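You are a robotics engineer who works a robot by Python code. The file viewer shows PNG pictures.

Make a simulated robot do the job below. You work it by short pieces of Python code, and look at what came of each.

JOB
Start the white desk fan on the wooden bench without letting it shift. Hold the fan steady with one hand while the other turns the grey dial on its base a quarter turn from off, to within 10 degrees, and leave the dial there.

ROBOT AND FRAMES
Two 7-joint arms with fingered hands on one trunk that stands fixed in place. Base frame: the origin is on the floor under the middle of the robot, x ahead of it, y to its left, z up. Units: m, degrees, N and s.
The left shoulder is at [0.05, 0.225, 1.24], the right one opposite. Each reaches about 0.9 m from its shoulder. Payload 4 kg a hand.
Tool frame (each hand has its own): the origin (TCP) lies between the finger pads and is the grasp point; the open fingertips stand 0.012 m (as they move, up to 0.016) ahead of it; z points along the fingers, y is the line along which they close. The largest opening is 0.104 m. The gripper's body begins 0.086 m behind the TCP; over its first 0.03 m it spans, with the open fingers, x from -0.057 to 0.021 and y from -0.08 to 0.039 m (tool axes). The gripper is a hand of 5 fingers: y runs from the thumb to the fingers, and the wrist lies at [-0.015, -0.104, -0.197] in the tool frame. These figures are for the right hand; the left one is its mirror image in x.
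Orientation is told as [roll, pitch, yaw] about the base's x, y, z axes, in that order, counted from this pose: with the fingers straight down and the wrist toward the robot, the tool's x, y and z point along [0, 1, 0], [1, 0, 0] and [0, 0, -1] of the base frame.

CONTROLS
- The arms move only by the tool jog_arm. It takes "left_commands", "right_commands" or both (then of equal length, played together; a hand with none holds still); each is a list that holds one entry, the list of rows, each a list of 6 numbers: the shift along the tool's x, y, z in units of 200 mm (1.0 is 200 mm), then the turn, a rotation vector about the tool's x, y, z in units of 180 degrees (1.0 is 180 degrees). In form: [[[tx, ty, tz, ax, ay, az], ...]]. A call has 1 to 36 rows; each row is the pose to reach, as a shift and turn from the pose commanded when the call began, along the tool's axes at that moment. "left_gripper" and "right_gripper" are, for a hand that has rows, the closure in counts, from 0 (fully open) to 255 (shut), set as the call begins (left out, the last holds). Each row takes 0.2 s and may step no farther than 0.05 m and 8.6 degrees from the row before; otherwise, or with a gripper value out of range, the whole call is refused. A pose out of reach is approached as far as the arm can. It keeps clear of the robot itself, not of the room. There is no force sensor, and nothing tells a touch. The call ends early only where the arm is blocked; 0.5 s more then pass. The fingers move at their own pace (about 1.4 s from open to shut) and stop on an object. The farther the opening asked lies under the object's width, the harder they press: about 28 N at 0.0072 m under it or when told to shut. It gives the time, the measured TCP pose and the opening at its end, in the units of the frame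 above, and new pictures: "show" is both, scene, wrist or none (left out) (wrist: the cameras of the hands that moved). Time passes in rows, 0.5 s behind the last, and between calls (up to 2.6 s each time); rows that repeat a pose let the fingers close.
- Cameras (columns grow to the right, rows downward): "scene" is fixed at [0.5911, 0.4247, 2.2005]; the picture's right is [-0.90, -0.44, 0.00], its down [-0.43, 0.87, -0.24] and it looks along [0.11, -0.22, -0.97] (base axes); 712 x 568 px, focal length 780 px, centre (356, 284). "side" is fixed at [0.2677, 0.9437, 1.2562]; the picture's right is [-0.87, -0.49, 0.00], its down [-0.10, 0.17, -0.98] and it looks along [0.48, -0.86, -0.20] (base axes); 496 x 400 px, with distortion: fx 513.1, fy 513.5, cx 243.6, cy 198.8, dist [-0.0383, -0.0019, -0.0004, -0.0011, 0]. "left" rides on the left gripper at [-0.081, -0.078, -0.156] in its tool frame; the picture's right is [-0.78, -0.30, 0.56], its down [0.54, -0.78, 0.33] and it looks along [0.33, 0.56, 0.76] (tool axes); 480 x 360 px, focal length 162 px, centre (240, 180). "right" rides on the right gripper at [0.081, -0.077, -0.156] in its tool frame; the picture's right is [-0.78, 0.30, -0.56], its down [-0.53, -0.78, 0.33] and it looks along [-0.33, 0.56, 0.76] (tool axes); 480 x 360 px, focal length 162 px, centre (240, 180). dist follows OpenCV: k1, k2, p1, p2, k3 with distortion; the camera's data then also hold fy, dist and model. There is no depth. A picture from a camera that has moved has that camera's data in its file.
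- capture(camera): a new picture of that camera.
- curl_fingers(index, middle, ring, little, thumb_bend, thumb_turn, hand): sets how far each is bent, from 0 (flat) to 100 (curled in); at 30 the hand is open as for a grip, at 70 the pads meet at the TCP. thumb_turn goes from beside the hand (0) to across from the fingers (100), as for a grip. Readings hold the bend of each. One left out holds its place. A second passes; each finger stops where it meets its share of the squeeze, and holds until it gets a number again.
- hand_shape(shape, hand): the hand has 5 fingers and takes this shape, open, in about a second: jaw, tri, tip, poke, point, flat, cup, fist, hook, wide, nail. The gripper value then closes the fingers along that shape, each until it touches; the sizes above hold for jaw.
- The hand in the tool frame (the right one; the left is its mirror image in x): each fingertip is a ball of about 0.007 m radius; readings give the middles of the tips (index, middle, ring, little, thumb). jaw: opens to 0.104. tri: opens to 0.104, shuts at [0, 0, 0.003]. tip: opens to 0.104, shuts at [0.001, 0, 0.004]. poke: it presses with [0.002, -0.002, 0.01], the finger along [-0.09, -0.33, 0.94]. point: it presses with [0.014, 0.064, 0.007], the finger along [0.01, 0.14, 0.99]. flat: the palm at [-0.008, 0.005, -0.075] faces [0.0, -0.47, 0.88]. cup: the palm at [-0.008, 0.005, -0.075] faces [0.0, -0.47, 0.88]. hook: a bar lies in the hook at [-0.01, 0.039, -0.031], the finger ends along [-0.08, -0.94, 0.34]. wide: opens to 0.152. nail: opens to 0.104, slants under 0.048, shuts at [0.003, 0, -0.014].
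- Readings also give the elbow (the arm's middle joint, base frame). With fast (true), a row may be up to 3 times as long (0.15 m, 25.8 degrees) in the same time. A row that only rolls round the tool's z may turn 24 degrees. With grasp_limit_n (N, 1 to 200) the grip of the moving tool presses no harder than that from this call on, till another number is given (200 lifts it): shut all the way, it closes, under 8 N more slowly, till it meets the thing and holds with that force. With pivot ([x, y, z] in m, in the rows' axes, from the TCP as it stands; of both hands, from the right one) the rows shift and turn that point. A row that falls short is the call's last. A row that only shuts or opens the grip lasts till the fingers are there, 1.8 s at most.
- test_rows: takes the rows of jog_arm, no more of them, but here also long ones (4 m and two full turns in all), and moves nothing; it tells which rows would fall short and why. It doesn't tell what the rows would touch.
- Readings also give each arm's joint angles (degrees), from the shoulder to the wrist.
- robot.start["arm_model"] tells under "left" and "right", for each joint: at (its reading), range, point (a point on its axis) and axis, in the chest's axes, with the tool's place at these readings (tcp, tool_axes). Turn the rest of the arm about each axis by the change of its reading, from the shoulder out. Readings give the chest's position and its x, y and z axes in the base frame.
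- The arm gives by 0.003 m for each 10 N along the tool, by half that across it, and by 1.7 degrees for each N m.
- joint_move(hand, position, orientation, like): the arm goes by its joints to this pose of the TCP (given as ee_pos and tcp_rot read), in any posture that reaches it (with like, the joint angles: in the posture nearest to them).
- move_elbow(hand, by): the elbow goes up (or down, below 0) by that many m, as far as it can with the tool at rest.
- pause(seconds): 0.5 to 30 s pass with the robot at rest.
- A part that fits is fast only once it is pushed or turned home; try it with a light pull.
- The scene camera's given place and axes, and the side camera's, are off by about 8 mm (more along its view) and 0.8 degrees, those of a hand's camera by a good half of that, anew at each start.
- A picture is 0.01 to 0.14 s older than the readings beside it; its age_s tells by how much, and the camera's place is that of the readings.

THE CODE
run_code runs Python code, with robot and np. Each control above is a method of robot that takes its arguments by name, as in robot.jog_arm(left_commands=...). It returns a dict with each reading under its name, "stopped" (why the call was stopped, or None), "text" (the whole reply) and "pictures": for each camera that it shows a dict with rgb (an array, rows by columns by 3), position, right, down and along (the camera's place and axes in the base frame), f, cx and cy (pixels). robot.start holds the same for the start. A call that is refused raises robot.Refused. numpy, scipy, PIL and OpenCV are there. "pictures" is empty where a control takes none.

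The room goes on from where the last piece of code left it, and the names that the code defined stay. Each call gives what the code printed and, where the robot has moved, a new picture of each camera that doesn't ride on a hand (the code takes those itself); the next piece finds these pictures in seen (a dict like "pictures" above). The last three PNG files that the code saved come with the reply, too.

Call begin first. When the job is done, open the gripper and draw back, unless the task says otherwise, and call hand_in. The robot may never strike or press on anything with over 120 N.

Request:
begin()

```text
The code runs in /workdir/runs/start0.
time_s: 0.0
left_ee_pos: [0.499, 0.4387, 1.1578]
left_tcp_rot: [-0.1, 0.1, 19.4]
left_opening: 0.1035
left_shape: jaw
left_bend: [30.0, 30.0, 30.0, 30.0, 30.0, 97.0]
left_fingertips: [[-0.0058, 0.0579, 0.0024], [0.0115, 0.0591, 0.0043], [0.0277, 0.0597, -0.0008], [0.0423, 0.057, -0.0189], [0.0, -0.0587, 0.0021]]
left_joint angles: [50.6, 72.6, -22.4, 112.2, 61.8, -95.8, 42.9]
left_elbow: [0.1486, 0.5572, 1.1803]
right_ee_pos: [0.6091, 0.0012, 1.2387]
right_tcp_rot: [0.0, 0.1, 19.3]
right_opening: 0.1037
right_shape: jaw
right_bend: [30.0, 30.0, 30.0, 30.0, 30.0, 97.0]
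right_fingertips: [[0.0064, 0.0585, 0.0034], [-0.0115, 0.0591, 0.0043], [-0.0277, 0.0591, 0.0], [-0.0428, 0.0576, -0.0192], [0.0004, -0.0595, 0.0021]]
right_joint angles: [90.3, 14.5, -56.2, 83.6, -121.0, 96.4, -141.1]
right_elbow: [0.3945, -0.2947, 1.2526]
chest position: [-0.0003, -0.001, 1.2408]
chest axes: [[1.0, 0.0, 0.0], [0.0, 1.0, 0.0], [0.0, 0.0, 1.0]]
at 0 s; pictures: scene, side
```

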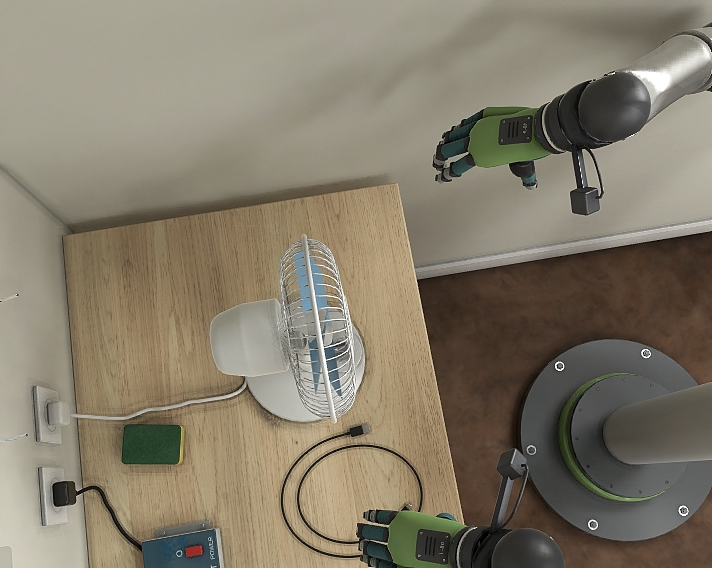

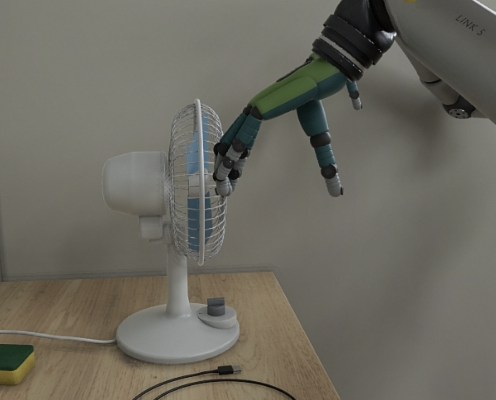

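```python
from PIL import Image
import json
print(robot.start.keys())
print(robot.start["arm_model"])
for k,p in robot.start["pictures"].items():
    print(k,{a:b for a,b in p.items() if a!='rgb'})
def save(p,name,box=None,scale=1):
    im=Image.fromarray(np.asarray(p['rgb']).astype(np.uint8))
    if box: im=im.crop(box)
    im=im.resize((int(im.width*scale),int(im.height*scale)),Image.LANCZOS)
    im.save(name)
P0=robot.start["pictures"]
save(P0['side'],'a.png',(90,220,290,390),5)
l=robot.capture(camera='left'); r=robot.capture(camera='right')
print(l.keys())
L0=l['pictures']['left'];R0=r['pictures']['right']
for p in (L0,R0): print({a:b for a,b in p.items() if a!='rgb'})
save(L0,'b.png',None,2);save(R0,'c.png',None,2)
```

```text
dict_keys(['stopped', 'text', 'time_s', 'left_ee_pos', 'left_tcp_rot', 'left_opening', 'left_shape', 'left_bend', 'left_fingertips', 'left_joint angles', 'left_elbow', 'right_ee_pos', 'right_tcp_rot', 'right_opening', 'right_shape', 'right_bend', 'right_fingertips', 'right_joint angles', 'right_elbow', 'chest position', 'chest axes', 'pictures', 'arm_model'])
{'left': {'at': [50.61, 72.57, -22.43, 112.23, 61.8, -95.82, 42.93], 'range': [[-66.0, 170.0], [-23.0, 147.0], [-147.0, 147.0], [2.0, 144.0], [-164.0, 164.0], [-115.0, 115.0], [-172.0, 172.0]], 'point': [[0.05, 0.155, 0.0], [0.05, 0.225, 0.0], [0.0743, 0.3252, -0.02], [0.1484, 0.5567, -0.0569], [0.2348, 0.5242, -0.0019], [0.3955, 0.4194, 0.1146], [0.4267, 0.4304, 0.0707]], 'axis': [[0.0, -1.0, 0.0], [0.6346, 0.0, 0.7728], [-0.2314, -0.9541, 0.1901], [0.4394, -0.2768, -0.8546], [-0.7159, 0.4668, -0.5193], [-0.2706, -0.8711, -0.4099], [-0.5678, -0.1994, 0.7987]], 'slides': [False, False, False, False, False, False, False], 'tcp': [0.499, 0.4399, -0.0826], 'tool_axes': [[-0.3314, 0.9435, 0.0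], [0.9435, 0.3314, -0.0001], [-0.0001, 0.0, -1.0]]}, 'right': {'at': [90.29, 14.48, -56.18, 83.57, -121.0, 96.43, -141.07], 'range': [[-66.0, 170.0], [-23.0, 147.0], [-147.0, 147.0], [2.0, 144.0], [-164.0, 164.0], [-115.0, 115.0], [-172.0, 172.0]], 'point': [[0.05, -0.155, 0.0], [0.05, -0.225, 0.0], [0.1517, -0.2513, 0.0005], [0.393, -0.2964, 0.0129], [0.4447, -0.2217, 0.0703], [0.5148, -0.0486, 0.1947], [0.546, -0.0377, 0.1508]], 'axis': [[0.0, -1.0, 0.0], [0.005, 0.0, -1.0], [0.9682, -0.25, 0.0049], [-0.1433, -0.5389, 0.8301], [0.3121, 0.7713, 0.5547], [-0.7312, 0.5678, -0.3781], [0.5678, 0.1995, -0.7986]], 'slides': [False, False, False, False, False, False, False], 'tcp': [0.6083, 0.0001, -0.0025], 'tool_axes': [[-0.3313, 0.9435, 0.0], [0.9435, 0.3313, 0.0], [0.0, 0.0001, -1.0]]}}
scene {'position': array([0.5911, 0.4247, 2.2005]), 'right': array([-0.8972, -0.4416,  0.    ]), 'down': array([-0.4286,  0.8709, -0.2405]), 'along': array([ 0.1062, -0.2158, -0.9707]), 'f': 780.3, 'cx': 356.0, 'cy': 284.0, 'age_s': 0.023}
right {'position': array([0.508 , 0.0518, 1.3931]), 'right': array([ 0.5358, -0.6338,  0.5579]), 'down': array([-0.5562, -0.7621, -0.3315]), 'along': array([ 0.6352, -0.1327, -0.7608]), 'f': 162.0, 'cx': 240.0, 'cy': 180.0, 'age_s': 0.04}
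left {'position': array([0.4536, 0.3378, 1.3136]), 'right': array([-0.0218, -0.8298, -0.5576]), 'down': array([-0.9101,  0.2473, -0.3325]), 'along': array([ 0.4138,  0.5003, -0.7606]), 'f': 162.0, 'cx': 240.0, 'cy': 180.0, 'age_s': 0.03}
side {'position': array([0.2677, 0.9437, 1.2562]), 'right': array([-0.8743, -0.4853,  0.    ]), 'down': array([-0.0957,  0.1723, -0.9804]), 'along': array([ 0.4758, -0.8572, -0.1971]), 'f': 513.1, 'cx': 243.6, 'cy': 198.8, 'fy': 513.5, 'dist': array([-0.0383, -0.0019, -0.0004, -0.0011,  0.    ]), 'model': 'radial', 'age_s': 0.042}
dict_keys(['stopped', 'text', 'taken', 'pictures'])
{'position': array([0.4536, 0.3378, 1.3136]), 'right': array([-0.0218, -0.8298, -0.5576]), 'down': array([-0.9101,  0.2473, -0.3325]), 'along': array([ 0.4138,  0.5003, -0.7606]), 'f': 162.0, 'cx': 240.0, 'cy': 180.0, 'age_s': 0.03}
{'position': array([0.508 , 0.0518, 1.3931]), 'right': array([ 0.5358, -0.6338,  0.5579]), 'down': array([-0.5562, -0.7621, -0.3315]), 'along': array([ 0.6352, -0.1327, -0.7608]), 'f': 162.0, 'cx': 240.0, 'cy': 180.0, 'age_s': 0.04}
at 0 s; pictures: a.png, b.png, c.png
```

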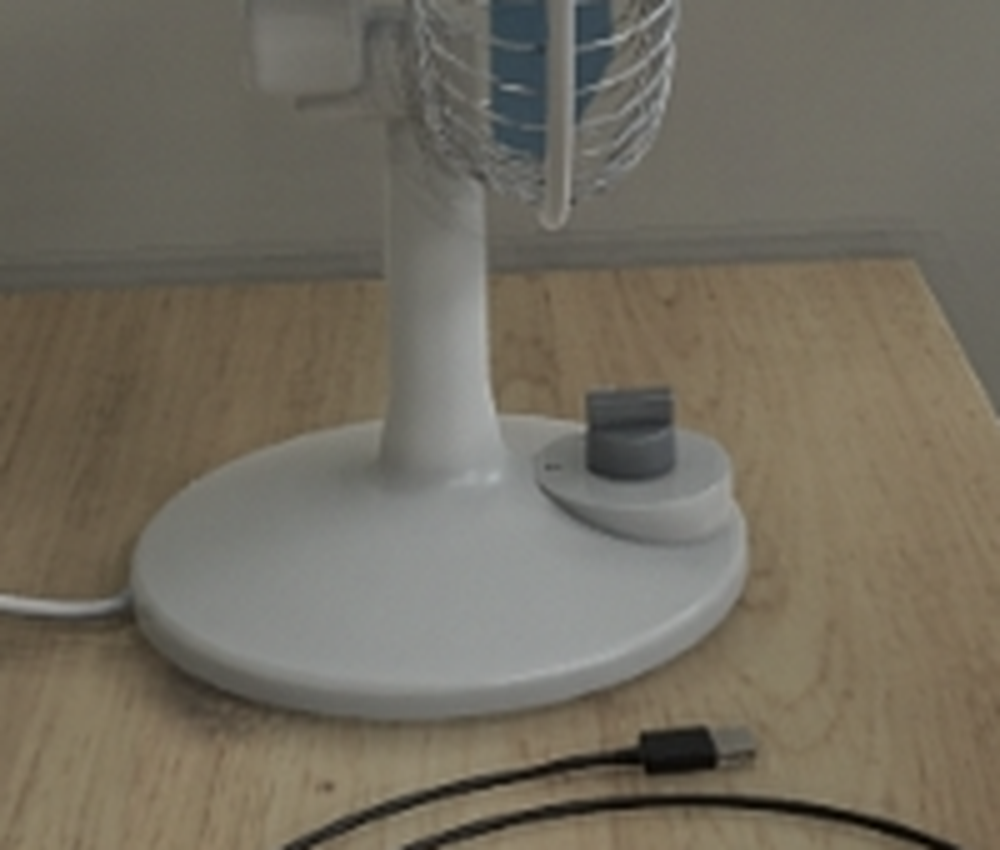

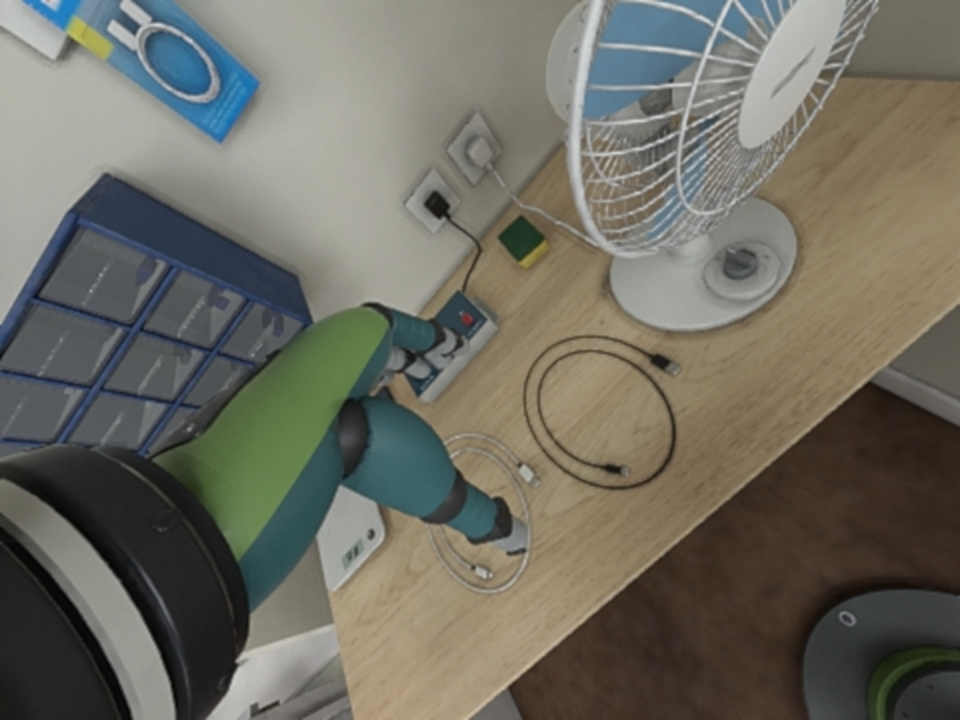

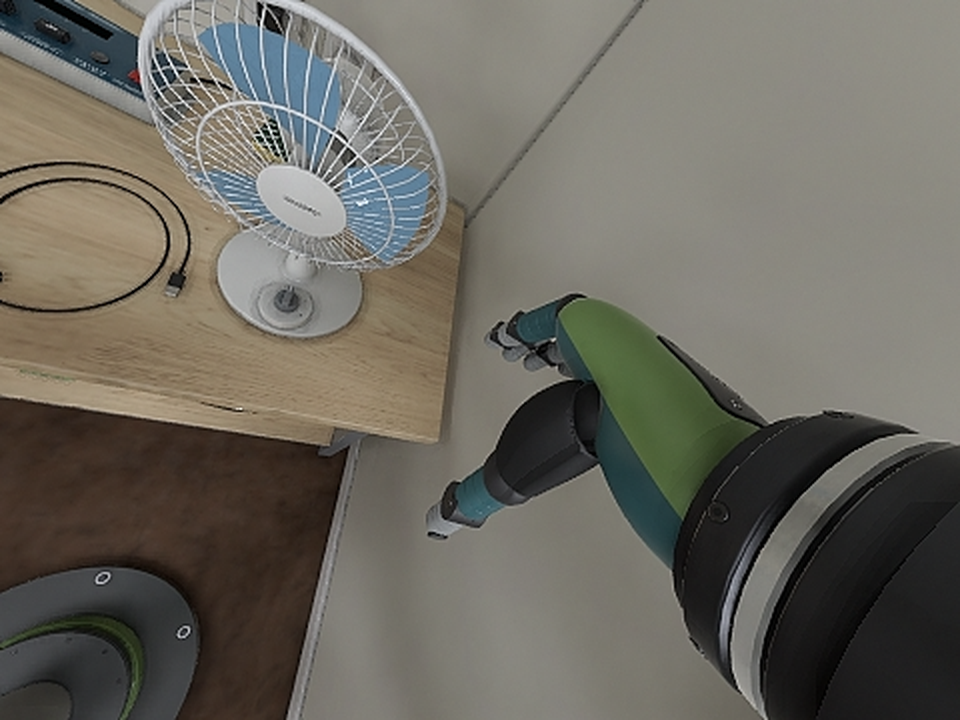

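```python
import cv2
from scipy.spatial.transform import Rotation as Rot
def ray(p,u,v):
    if 'dist' in p:
        K=np.array([[p['f'],0,p['cx']],[0,p['fy'],p['cy']],[0,0,1]])
        x,y=cv2.undistortPoints(np.array([[[u,v]]],float),K,np.array(p['dist']))[0,0]
    else:
        x,y=(u-p['cx'])/p['f'],(v-p['cy'])/p['f']
    d=x*np.array(p['right'])+y*np.array(p['down'])+np.array(p['along'])
    return np.array(p['position']),d/np.linalg.norm(d)
def proj(p,X):
    d=np.array(X)-p['position']; z=d@p['along']; x=d@p['right']/z; y=d@p['down']/z
    if 'dist' in p:
        k1,k2,p1,p2,k3=p['dist']; r2=x*x+y*y; s=1+k1*r2+k2*r2*r2+k3*r2**3
        x,y=x*s+2*p1*x*y+p2*(r2+2*x*x), y*s+p1*(r2+2*y*y)+2*p2*x*y
    return np.array([p['cx']+p['f']*x,p['cy']+p.get('fy',p['f'])*y])
def tri(obs):
    A=np.zeros((3,3));b=np.zeros(3)
    for p,u,v in obs:
        o,d=ray(p,u,v);M=np.eye(3)-np.outer(d,d);A+=M;b+=M@o
    X=np.linalg.solve(A,b)
    return X.round(4),[ (proj(p,X)-[u,v]).round(1).tolist() for p,u,v in obs]
def onz(p,u,v,z):
    o,d=ray(p,u,v);return (o+d*(z-o[2])/d[2]).round(4)
S0=P0['scene'];D0=P0['side']
print('dial',tri([(D0,216,299),(L0,370,129),(R0,143.5,148.5)]))
print('usb',tri([(D0,238,369.5),(L0,337,184.5),(R0,86,146),(S0,367,429)]))
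print('corner',tri([(D0,273.5,272),(R0,220,220.5),(S0,398,183)]))
print('hub',tri([(L0,396,37),(R0,151,102)]))
print('cage top',tri([(D0,198,99),(S0,315,322)]))
save(S0,'a.png',(190,210,400,440),4)
save(L0,'b.png',(290,80,420,180),7)
save(R0,'c.png',(95,100,195,180),9)
```

```text
dial (array([0.7085, 0.2424, 0.9092]), [[1.3, 3.1], [2.6, -2.7], [-1.1, -1.7]])
usb (array([0.6125, 0.3391, 0.852 ]), [[0.1, 3.1], [1.1, -0.9], [-3.6, -2.0], [-0.1, -3.8]])
corner (array([ 0.7579, -0.0863,  0.8538]), [[0.6, -0.2], [-1.9, -0.5], [-0.7, -3.7]])
hub (array([0.6971, 0.233 , 1.11  ]), [[-0.3, -0.4], [-0.2, 0.3]])
cage top (array([0.718 , 0.2789, 1.2513]), [[-0.8, -0.0], [1.0, -0.1]])
at 0 s; pictures: a.png, b.png, c.png
```

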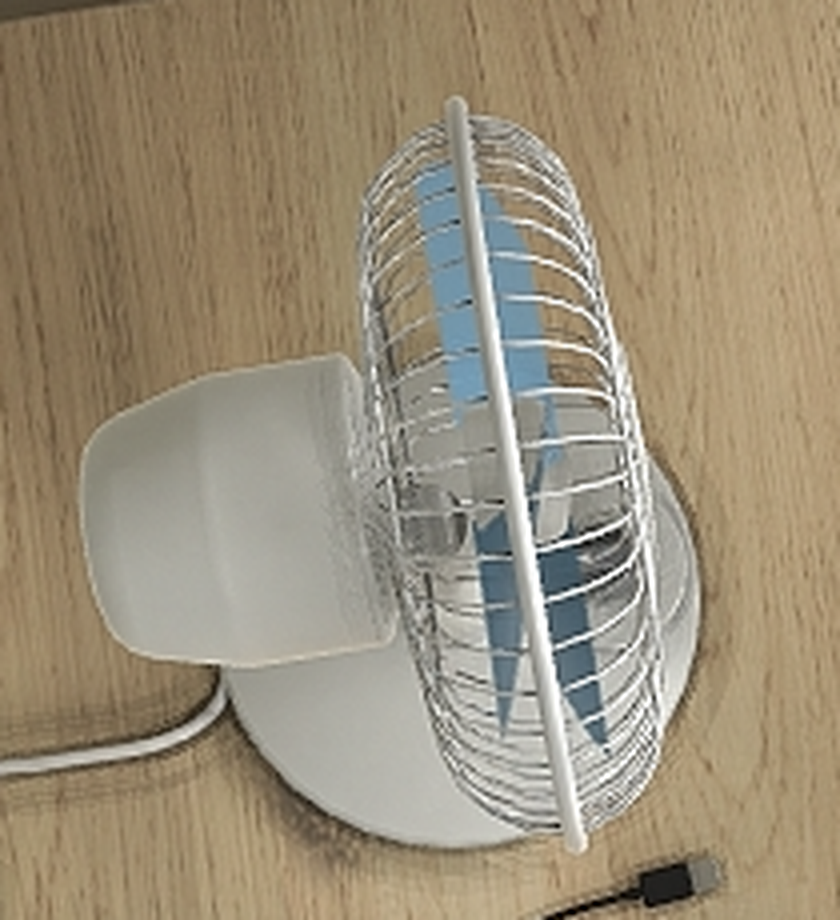

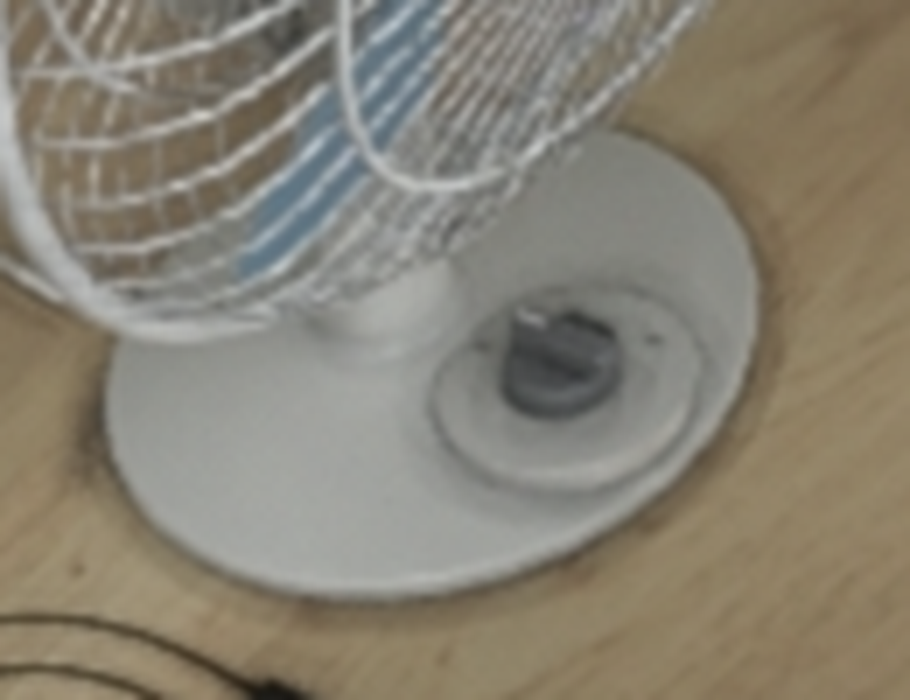

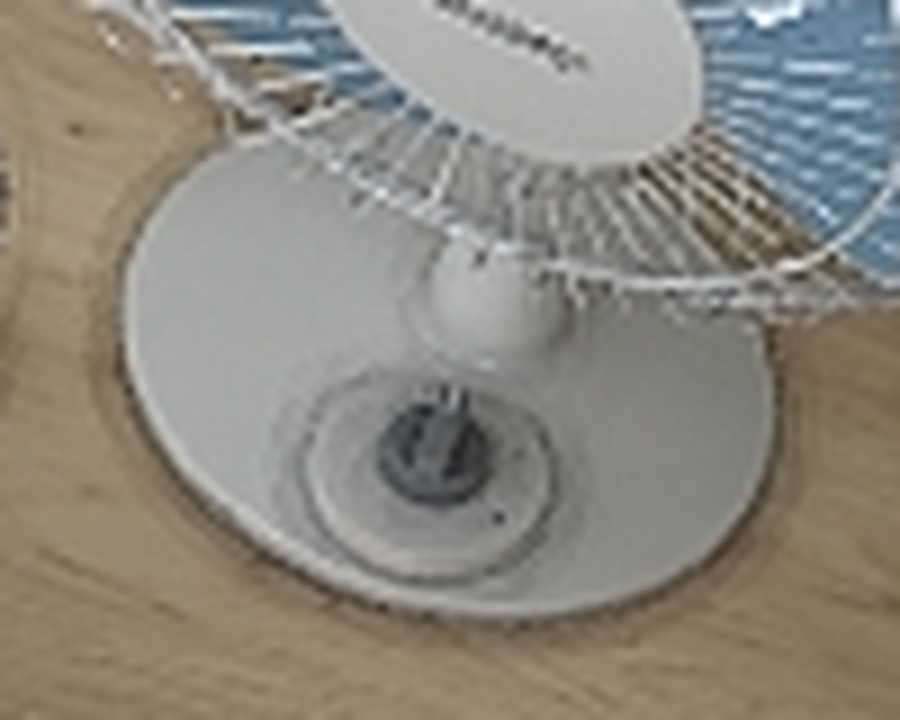

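```python
R00=np.array([[0,1,0],[1,0,0],[0,0,-1.]]).T
def rpy2R(r): return Rot.from_euler('xyz',r,degrees=True).as_matrix()@R00
def R2rpy(R): return Rot.from_matrix(R@R00.T).as_euler('xyz',degrees=True)
AM=robot.start['arm_model']; CH=np.array([0,0,1.24])
def fk(h,q,full=False):
    m=AM[h];R=np.eye(3);t=np.zeros(3);pts=[];axs=[]
    for i in range(7):
        p=np.array(m['point'][i]);a=np.array(m['axis'][i]);a=a/np.linalg.norm(a)
        pts.append(R@p+t+CH);axs.append(R@a)
        Ri=Rot.from_rotvec(a*np.radians(q[i]-m['at'][i])).as_matrix()
        t=R@(p-Ri@p)+t;R=R@Ri
    P=R@np.array(m['tcp'])+t+CH;Rt=R@np.array(m['tool_axes']).T
    return (P,Rt,np.array(pts),np.array(axs)) if full else (P,Rt)
print(fk('left',AM['left']['at']))
print('rim ends',onz(S0,304,234,1.11),onz(S0,334,422,1.11))
print('motor',onz(S0,210,343,1.11),onz(S0,276,299,1.11),onz(S0,288,370,1.11),onz(S0,245,376,1.11),onz(S0,243,303,1.11))
for uv in [(247,385),(262,410),(298,422),(340,410),(365,360),(358,330)]: print('base',onz(S0,*uv,0.862))
for uv in [(398,183),(418,280),(464,520),(63,236),(80,480)]: print('bench',onz(S0,*uv,0.85))
print('wall', onz(S0,420,279,0),onz(S0,700,233,0))
```

```text
(array([0.499 , 0.4399, 1.1574]), array([[-3.314e-01,  9.435e-01, -1.000e-04],
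       [ 9.435e-01,  3.314e-01,  0.000e+00],
       [ 0.000e+00, -1.000e-04, -1.000e+00]]))
rim ends [0.8119 0.1482 1.11  ] [0.651  0.3716 1.11  ]
motor [0.8576 0.3505 1.11  ] [0.8035 0.2528 1.11  ] [0.7411 0.3358 1.11  ] [0.7912 0.3698 1.11  ] [0.8431 0.2788 1.11  ]
base [0.8263 0.3694 0.862 ]
base [0.7834 0.3956 0.862 ]
base [0.7194 0.3865 0.862 ]
base [0.6645 0.337  0.862 ]
base [0.6639 0.2415 0.862 ]
base [0.698  0.1997 0.862 ]
bench [ 0.7541 -0.0817  0.85  ]
bench [0.6428 0.069  0.85  ]
bench [0.4001 0.4072 0.85  ]
bench [1.2544 0.2784 0.85  ]
bench [1.0048 0.6332 0.85  ]
wall [ 0.6714 -0.1602  0.    ] [-0.011  -0.6523  0.    ]
at 0 s; pictures: none, as the robot has not moved
```

```python
from PIL import ImageDraw
from scipy.optimize import least_squares
YAW=35.8
def setframe(B_,yaw):
    global B,U,V,F,YAW
    YAW=yaw;B=np.array([B_[0],B_[1],0.]);U=np.array([np.cos(np.radians(yaw)),np.sin(np.radians(yaw)),0]);V=np.array([-U[1],U[0],0]);F=np.array([U,V,[0,0,1]]).T
setframe((0.756,0.283),35.8)
def W(p): return B+np.asarray(p)@F.T
def Fn(P): return (np.asarray(P)-B)@F
def circ(c,r,ax,n=60):
    t=np.linspace(0,2*np.pi,n);c=np.array(c)
    if ax=='z': return c+np.c_[r*np.cos(t),r*np.sin(t),0*t]
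    return c+np.c_[0*t,r*np.cos(t),r*np.sin(t)]
def overlay(p,curves,name,box=None,scale=2,spheres=None):
    im=Image.fromarray(np.asarray(p['rgb']).astype(np.uint8))
    if box is None: box=(0,0,im.width,im.height)
    im=im.crop(box);im=im.resize((int(im.width*scale),int(im.height*scale)),Image.LANCZOS);d=ImageDraw.Draw(im)
    f=lambda X:tuple((proj(p,X)-box[:2])*scale)
    for c in curves:
        pts=[f(X) for X in c]
        if len(pts)>1:d.line(pts,fill=(255,0,0),width=1)
        else: d.ellipse([pts[0][0]-2,pts[0][1]-2,pts[0][0]+2,pts[0][1]+2],outline=(255,255,0))
    for s in (spheres if spheres is not None else []):
        z=(s[:3]-p['position'])@p['along']
        if z<0.03: continue
        c=f(s[:3]);r=s[3]*p['f']/z*scale
        d.ellipse([c[0]-r,c[1]-r,c[0]+r,c[1]+r],outline=(255,255,0))
    if name: im.save(name)
    return im
def fancurves():
    return [W(c) for c in [circ((0,0,.862),.105,'z'),circ((-.063,0,.91),.015,'z'),circ((-.063,0,.883),.036,'z'),circ((-.034,0,1.112),.138,'x'),circ((-.078,0,1.112),.037,'x'),circ((0,0,.93),.017,'z'),circ((0.015,0,1.112),.05,'x'),circ((0.11,0,1.112),.04,'x')]]
def hand_at(h,rd): return np.array(rd[h+'_ee_pos']),rpy2R(rd[h+'_tcp_rot'])
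def toolgrid(h,P,R):
    out=[]
    for y in np.arange(-.1,.101,.02):
        for z in np.arange(-.16,.021,.02): out.append([P+R@np.array([0,y,z])])
    return out
overlay(D0,fancurves()+toolgrid('left',*hand_at('left',robot.start)),'a.png',(80,0,420,380),3)
overlay(S0,fancurves(),'b.png',(190,210,400,440),4)
a=overlay(L0,fancurves(),None,(260,0,460,180),4);b=overlay(R0,fancurves(),None,(50,0,250,180),4)
im=Image.new('RGB',(1600,720));im.paste(a,(0,0));im.paste(b,(800,0));im.save('c.png')
```

```text
at 0 s; pictures: a.png, b.png, c.png
```

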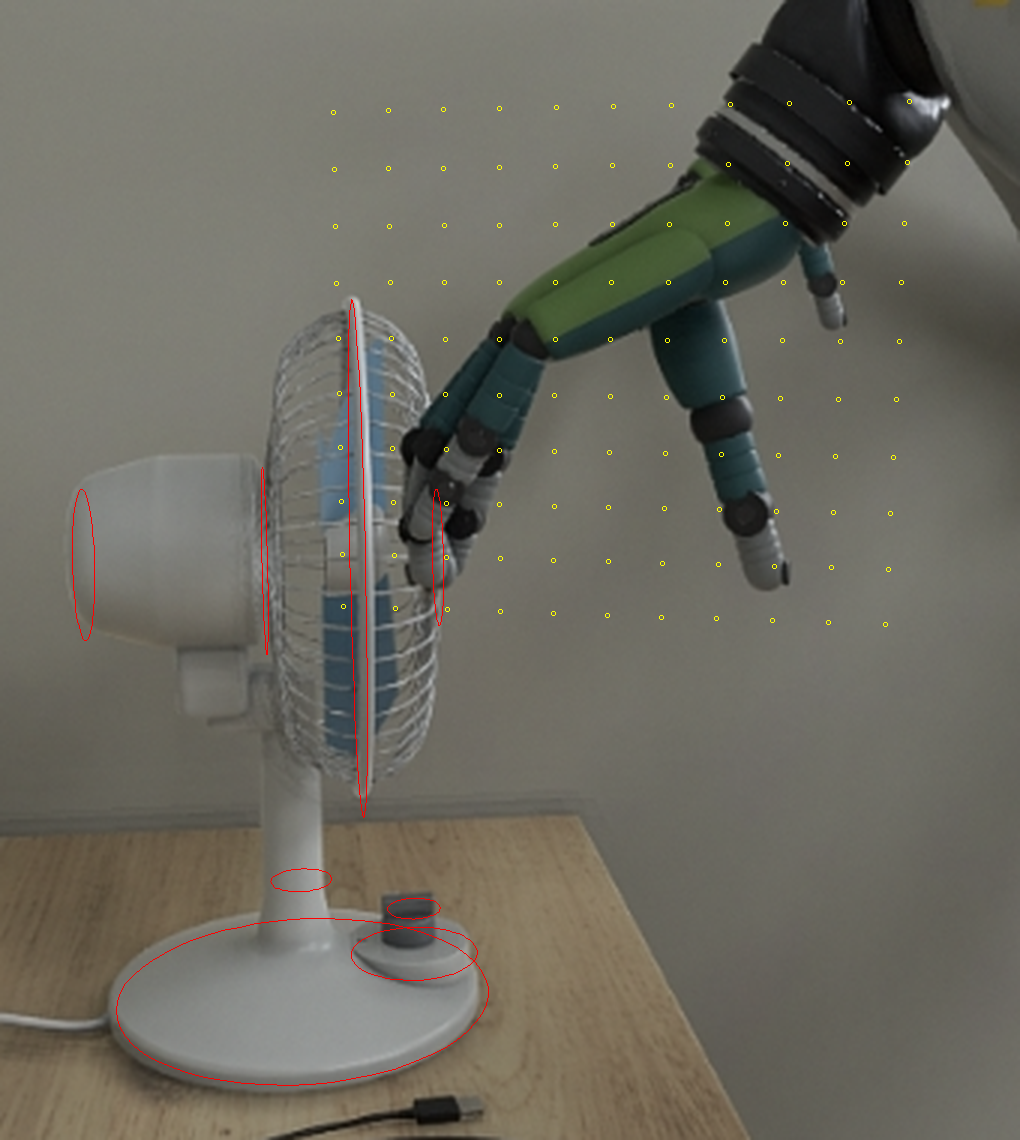

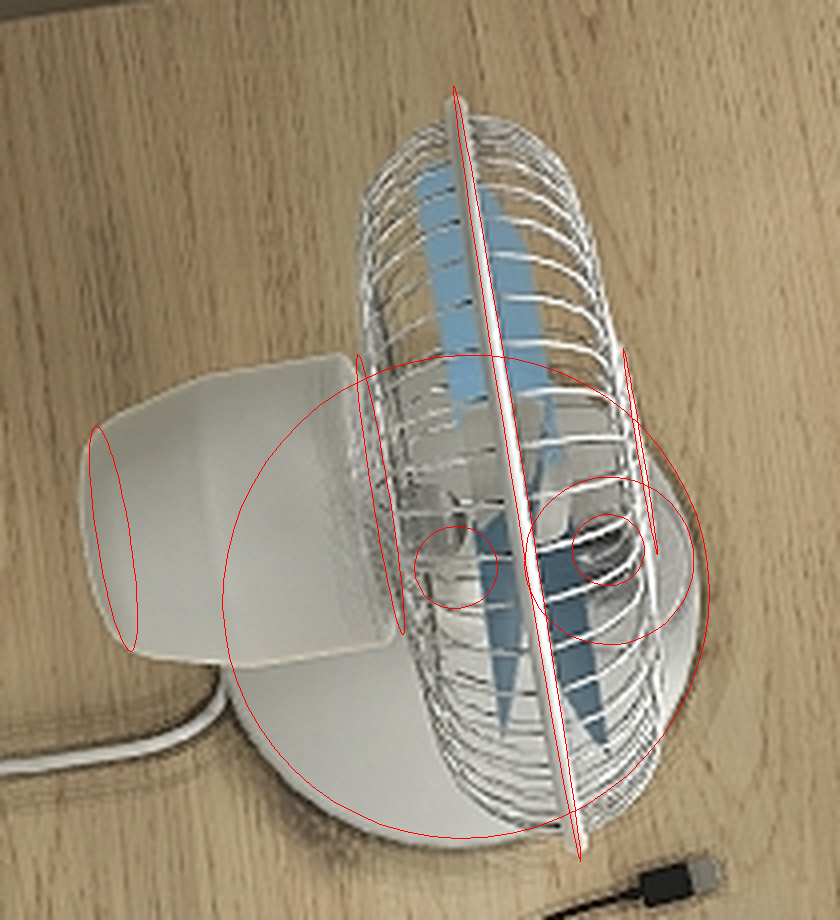

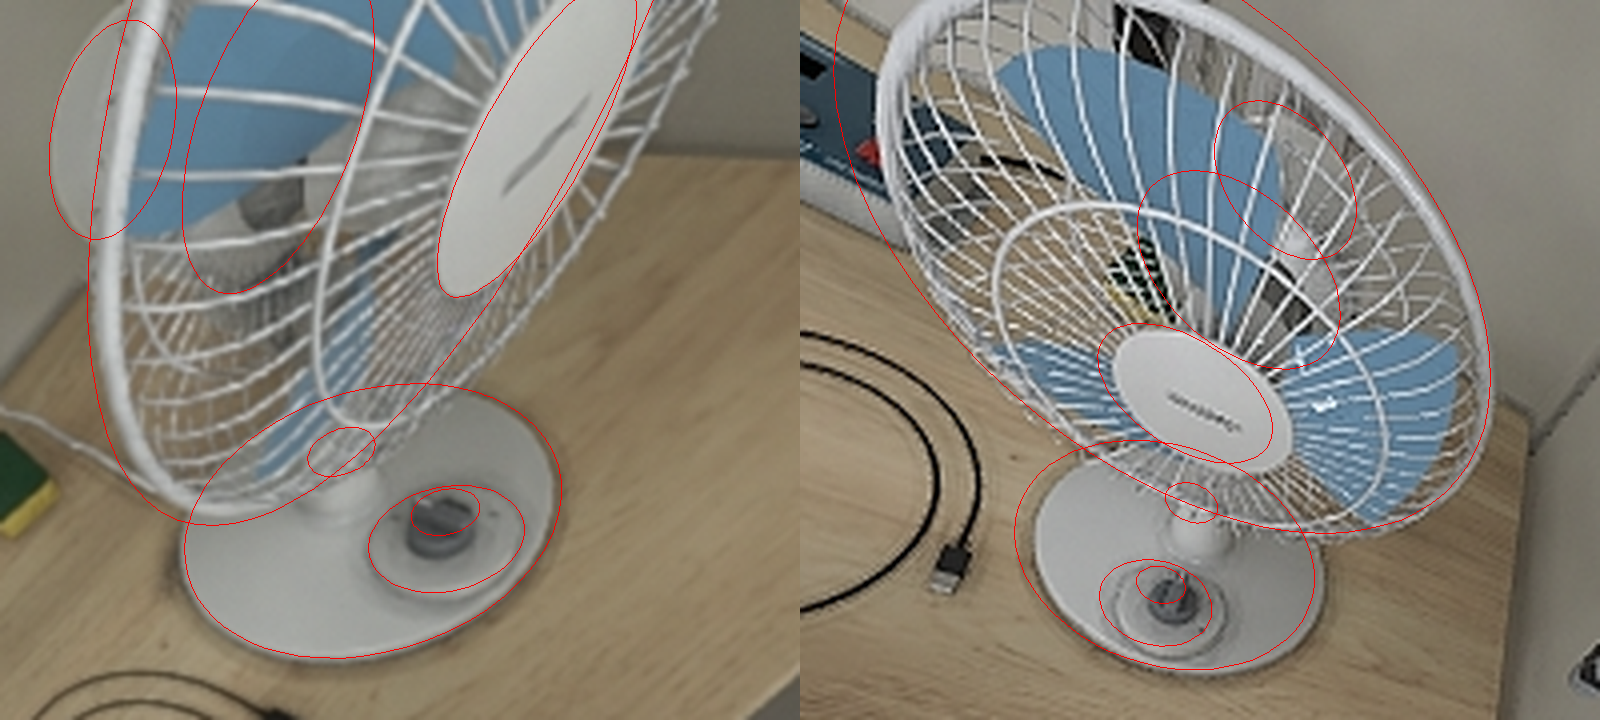

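```python
def seg(a,b,ra,rb,n=4): return [np.r_[np.array(a)*(1-t)+np.array(b)*t,ra*(1-t)+rb*t] for t in np.linspace(0,1,n)]
def handsph(h,c=0.):
    # c: 0 open .. 1 shut (jaw)
    S=[];m=lambda a,b:np.array(a)*(1-c)+np.array(b)*c
    for x,dz in [(0.008,0),(-0.011,0),(-0.028,-.003),(-0.044,-.015)]:
        mcp=(x,.030,-.083+dz*.3);pip=m((x,.064,-.043+dz*.6),(x,.04,-.033+dz*.6));tip=m((x,.059,.004+dz),(x,.007,.004+dz))
        S+=seg(mcp,pip,.011,.01)+seg(pip,tip,.01,.008)
        S+=seg(mcp,(x*.6-.004,-.04,-.122),.012,.018,6)
    S+=seg((.005,-.028,-.088),m((0,-.04,-.052),(0,-.03,-.05)),.018,.013)+seg(m((0,-.04,-.052),(0,-.03,-.05)),m((0,-.06,.002),(0,-.008,.003)),.012,.008,5)
    S+=seg((-.015,-.062,-.142),(-.015,-.104,-.197),.036,.05)
    S+=seg((0.01,-.077,-.16),(.081,-.077,-.156),.012,.012)+[np.array([.085,-.083,-.165,.027])]
    S=np.array(S)
    if h=='left': S[:,0]*=-1
    return S
def worldsph(h,P,R,c=0.):
    S=handsph(h,c);return np.c_[S[:,:3]@R.T+P,S[:,3]]
def cyl(r,a,R,a0,a1):
    d1=r-R;d2=np.maximum(a0-a,a-a1);return np.where((d1>0)&(d2>0),np.hypot(d1,d2),np.maximum(d1,d2))
ZB=0.85;DIAL=np.array([-.061,0,.91])
def dists(S):
    p=Fn(S[:,:3]);r=S[:,3];u,v,z=p.T;rc=np.hypot(v,z-1.115);rz=np.hypot(u,v)
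    return dict(cage=np.minimum(cyl(rc,u,.095,-.045,-.018)-.032,np.hypot(rc-.132,u+.034)-.004)-r,
      motor=np.minimum(cyl(rc,u,.052,0,.12),cyl(np.hypot(u-.035,v),z,.03,1.0,1.1))-r,stem=cyl(rz,z,.018,.85,1.05)-r,
      base=np.minimum(cyl(rz,z,.107,ZB,ZB+.015),np.where(rz<.107,z-(ZB+.04-.025*rz/.107),1))-r,
      pod=cyl(np.hypot(u-DIAL[0],v-DIAL[1]),z,.037,.85,.884)-r,dial=cyl(np.hypot(u-DIAL[0],v-DIAL[1]),z,.015,.85,.913)-r,
      bench=np.where(u>-.24,z-ZB,1)-r,wall=v+.32-r)
def clear(h,P,R,c=0.): return {k:round(float(x.min()),3) for k,x in dists(worldsph(h,P,R,c)).items()}
def ik(h,P,R,q0):
    rg=np.array(AM[h]['range']);q0=np.clip(np.array(q0,float),rg[:,0]+1.01,rg[:,1]-1.01)
    def f(q):
        p,r=fk(h,q);return np.r_[(p-P)*1000,Rot.from_matrix(r@R.T).as_rotvec()*200,(q-q0)*.003]
    s=least_squares(f,q0,bounds=(rg[:,0]+1,rg[:,1]-1));return s.x,np.linalg.norm(s.fun[:6])
def Rhs(h,az,el,roll=0):
    # handshake: hand comes from azimuth az (0 front, +90 left), tool z el below horizontal
    z=np.array([np.cos(np.radians(el)),0,-np.sin(np.radians(el))]);y=np.array([0,1. if h=='left' else -1.,0]);R=np.array([np.cross(y,z),y,z]).T
    return F@Rot.from_euler('z',-az,degrees=True).as_matrix()@R@Rot.from_euler('z',roll,degrees=True).as_matrix()
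CMD={h:hand_at(h,robot.start) for h in('left','right')};LAST=robot.start
def path(P0,R0_,P1,R1,step=.02,astep=5):
    rv=Rot.from_matrix(R0_.T@R1).as_rotvec();n=int(max(1,np.ceil(np.linalg.norm(P1-P0)/step),np.ceil(np.degrees(np.linalg.norm(rv))/astep)))
    return [(P0+(P1-P0)*t,R0_@Rot.from_rotvec(rv*t).as_matrix()) for t in np.arange(1,n+1)/n]
def torows(h,poses):
    P0,R0_=CMD[h];return [np.r_[R0_.T@(P-P0)/.2,Rot.from_matrix(R0_.T@R).as_rotvec()/np.pi].tolist() for P,R in poses]
def rep(h,r):
    P,R=hand_at(h,r);print(h,'t',r['time_s'],'stopped',r['stopped'],'fan-frame',Fn(P).round(4),'err mm',((P-CMD[h][0])@F*1000).round(1),'rot err',(np.degrees(Rot.from_matrix(R@CMD[h][1].T).as_rotvec())@F).round(1),'open',r[h+'_opening'],'q',r[h+'_joint angles'],'elbow',Fn(r[h+'_elbow']).round(3))
def run(h,poses,grip=None,**kw):
    global LAST
    for i in range(0,len(poses),36):
        ch=poses[i:i+36];a={h+'_commands':[torows(h,ch)]}
        if grip is not None:a[h+'_gripper']=grip
        r=robot.jog_arm(**a,**kw);LAST=r;CMD[h]=ch[-1];rep(h,r)
        if r['stopped']: print(r['text']);break
    return r
def plan(h,wps,step=.02,astep=5):
    cur=CMD[h];out=[]
    for w in wps: out+=path(*cur,*w,step,astep);cur=w
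    return out
def check(h,poses,c=0.,test=True):
    cl=[clear(h,P,R,c) for P,R in poses];print(len(poses),'rows; min clear',{k:min(x[k] for x in cl) for k in cl[0]})
    q=LAST[h+'_joint angles'];w=0;ev=[]
    for P,R in poses: q,e=ik(h,P,R,q);w=max(w,e);ev.append(Fn(fk(h,q,True)[2][3]))
    print('ik err',round(w,2),'q',q.round(),'elbow',ev[-1].round(3),'min elbow v',np.min(ev,0)[1].round(3))
    if test:
        idx=np.unique(np.linspace(0,len(poses)-1,min(36,len(poses))).round().astype(int))
        print(robot.test_rows(**{h+'_commands':[torows(h,[poses[i] for i in idx])]})['text'])
def camat(h,P,R):
    s=-1 if h=='left' else 1
    return P+R@np.array([.081*s,-.0775,-.156])
for h in CMD: print(h,clear(h,*CMD[h]),Fn(CMD[h][0]))
for az,el,p in [(40,60,(-.13,.09,.93)),(30,45,(-.13,.06,.94)),(60,45,(-.11,.08,.94)),(0,45,(-.14,0,.94)),(0,30,(-.12,0,.94))]:
    R=Rhs('left',az,el);P=W(p);q,e=ik('left',P,R,LAST['left_joint angles'])
    print(az,el,'cam',Fn(camat('left',P,R)).round(3),clear('left',P,R),q.round(),round(e,2))
overlay(D0,[],'a.png',(180,0,420,220),4,worldsph('left',*CMD['left']))
overlay(S0,[],'b.png',(400,50,680,240),4,worldsph('right',*CMD['right']))
```

```text
left {'cage': 0.115, 'motor': 0.205, 'stem': 0.255, 'base': 0.319, 'pod': 0.337, 'dial': 0.33, 'bench': 0.296, 'wall': 0.512} [-0.11736549  0.27661676  1.1578    ]
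right {'cage': 0.165, 'motor': 0.258, 'stem': 0.306, 'base': 0.397, 'pod': 0.389, 'dial': 0.375, 'bench': 0.377, 'wall': 0.107} [-0.28398635 -0.1426275   1.2387    ]
40 60 cam [-0.186  0.036  1.106] {'cage': 0.077, 'motor': 0.154, 'stem': 0.129, 'base': 0.073, 'pod': 0.082, 'dial': 0.093, 'bench': 0.057, 'wall': 0.325} [  36.   31.  -41.  103.   -1. -107.  124.] 0.0
30 45 cam [-0.215  0.019  1.108] {'cage': 0.076, 'motor': 0.14, 'stem': 0.116, 'base': 0.072, 'pod': 0.074, 'dial': 0.079, 'bench': 0.059, 'wall': 0.309} [  36.   25.  -45.  100.  -15. -107.  140.] 0.0
60 45 cam [-0.204  0.087  1.108] {'cage': 0.055, 'motor': 0.112, 'stem': 0.09, 'base': 0.058, 'pod': 0.08, 'dial': 0.084, 'bench': 0.059, 'wall': 0.361} [ 21.  34. -26. 109.  -3. -76. 113.] 0.0
0 45 cam [-0.193 -0.078  1.108] {'cage': 0.083, 'motor': 0.149, 'stem': 0.118, 'base': 0.073, 'pod': 0.072, 'dial': 0.075, 'bench': 0.059, 'wall': 0.166} [  41.   -9.  -22.   66.  -51. -114.  144.] 0.0
0 30 cam [-0.215 -0.077  1.088] {'cage': 0.069, 'motor': 0.132, 'stem': 0.101, 'base': 0.055, 'pod': 0.056, 'dial': 0.063, 'bench': 0.049, 'wall': 0.166} [  44.   -0.  -41.   63.  -41. -114.  163.] 0.0
at 0 s; pictures: a.png, b.png
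```

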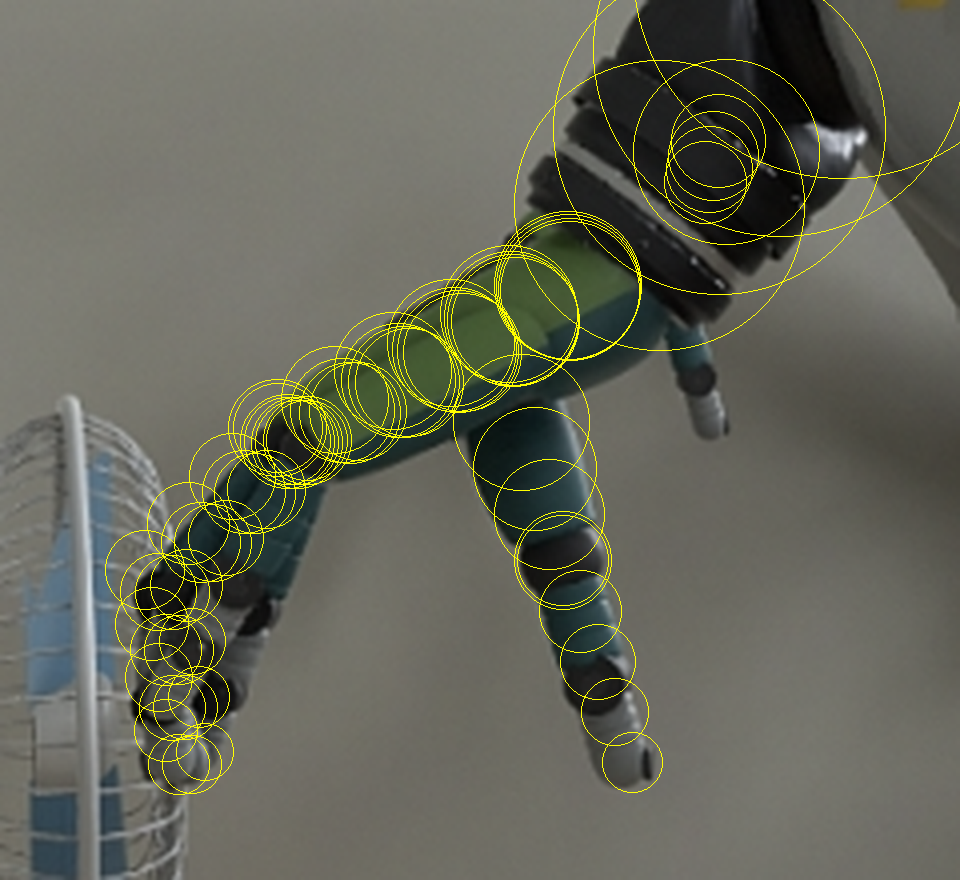

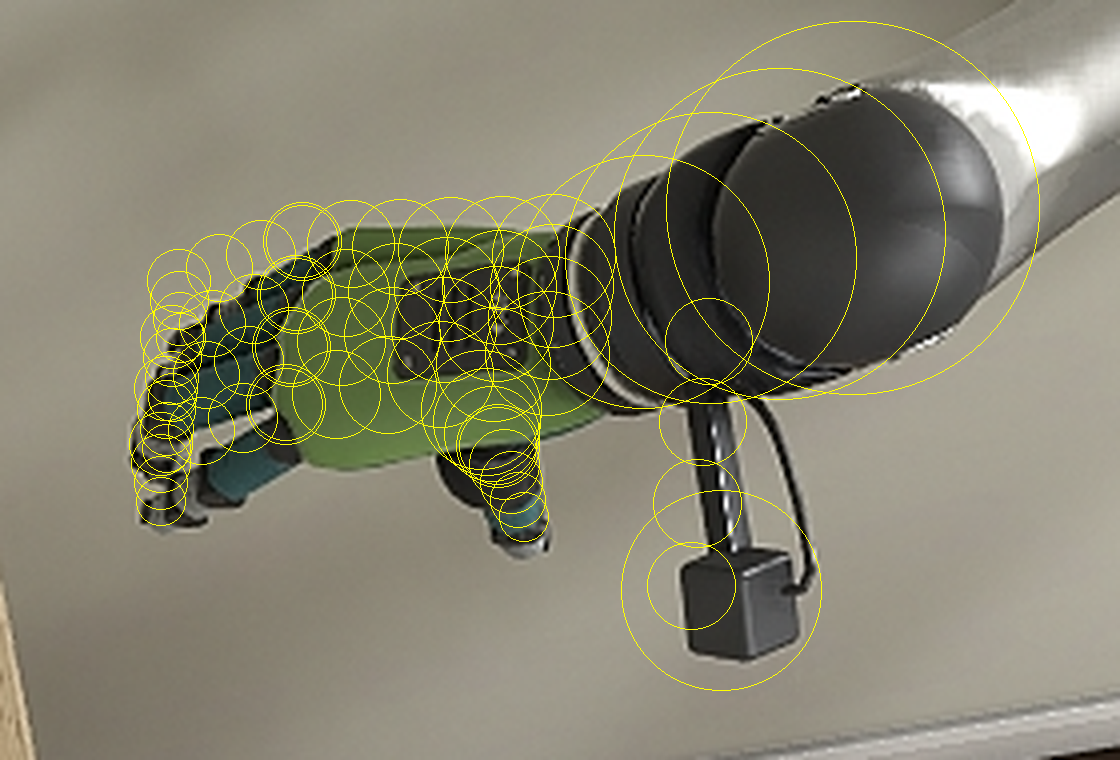

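```python
R1=rpy2R([0,0,55]);
wps=[(W((-.17,.24,1.08)),rpy2R([0,0,35])),(W((-.16,.13,.93)),R1)]
ps=plan('left',wps);check('left',ps);print(Fn(camat('left',*ps[-1])))
```

```text
16 rows; min clear {'cage': 0.067, 'motor': 0.157, 'stem': 0.145, 'base': 0.083, 'pod': 0.11, 'dial': 0.125, 'bench': 0.068, 'wall': 0.315}
ik err 0.0 q [  44.   41.  -47.  106.   21. -110.   91.] elbow [-0.317  0.427  1.051] min elbow v 0.427
every row is in reach
left fingertips at the last pose, as now bent (base frame): [[0.588, 0.341, 0.926], [0.575, 0.351, 0.925], [0.562, 0.362, 0.929], [0.548, 0.368, 0.948], [0.516, 0.248, 0.927]]
[-0.20655097  0.02801835  1.086     ]
at 0 s; pictures: scene, side
```

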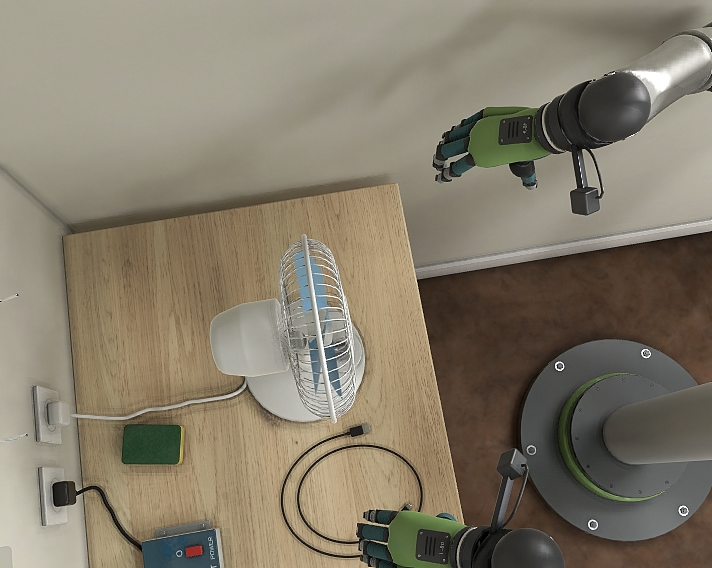

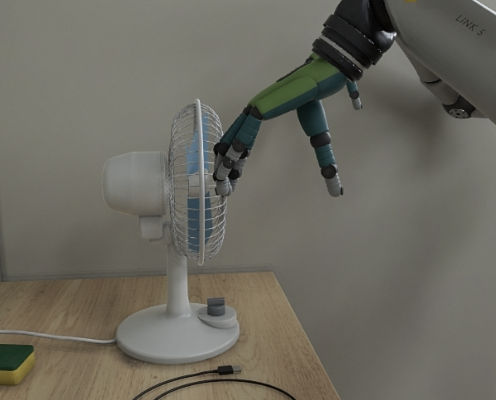

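```python
VIEWS=[('left',L0,robot.start),('right',R0,robot.start)]
def snap(h):
    p=robot.capture(camera=h)['pictures'][h];VIEWS.append((h,p,LAST));return p
def zoom(p,X,name,half=45,scale=10):
    c=proj(p,X).round().astype(int);box=(c[0]-half,c[1]-half,c[0]+half,c[1]+half);save(p,name,box,scale);print(name,'box',box,'scale',scale);return box
run('left',plan('left',wps[:1]));L1=snap('left')
run('left',plan('left',wps[1:]));L2=snap('left')
save(L2,'a.png',None,2);zoom(L2,W(DIAL-[0,0,.015]),'b.png')
```

```text
left t 1.7 stopped None fan-frame [-0.1701  0.2411  1.0802] err mm [-0.1  1.1  0.2] rot err [-0.1  0.1 -0.2] open 0.1035 q [44.1, 67.1, -28.9, 124.6, 48.1, -104.2, 69.9] elbow [-0.327  0.559  1.15 ]
left t 4.2 stopped None fan-frame [-0.1592  0.1314  0.93  ] err mm [0.8 1.4 0. ] rot err [ 0.3 -0.2  0.1] open 0.1037 q [43.5, 41.0, -47.4, 105.8, 20.3, -109.8, 90.5] elbow [-0.319  0.425  1.048]
b.png box (np.int64(303), np.int64(70), np.int64(393), np.int64(160)) scale 10
at 4 s; pictures: scene, side, a.png, b.png
```

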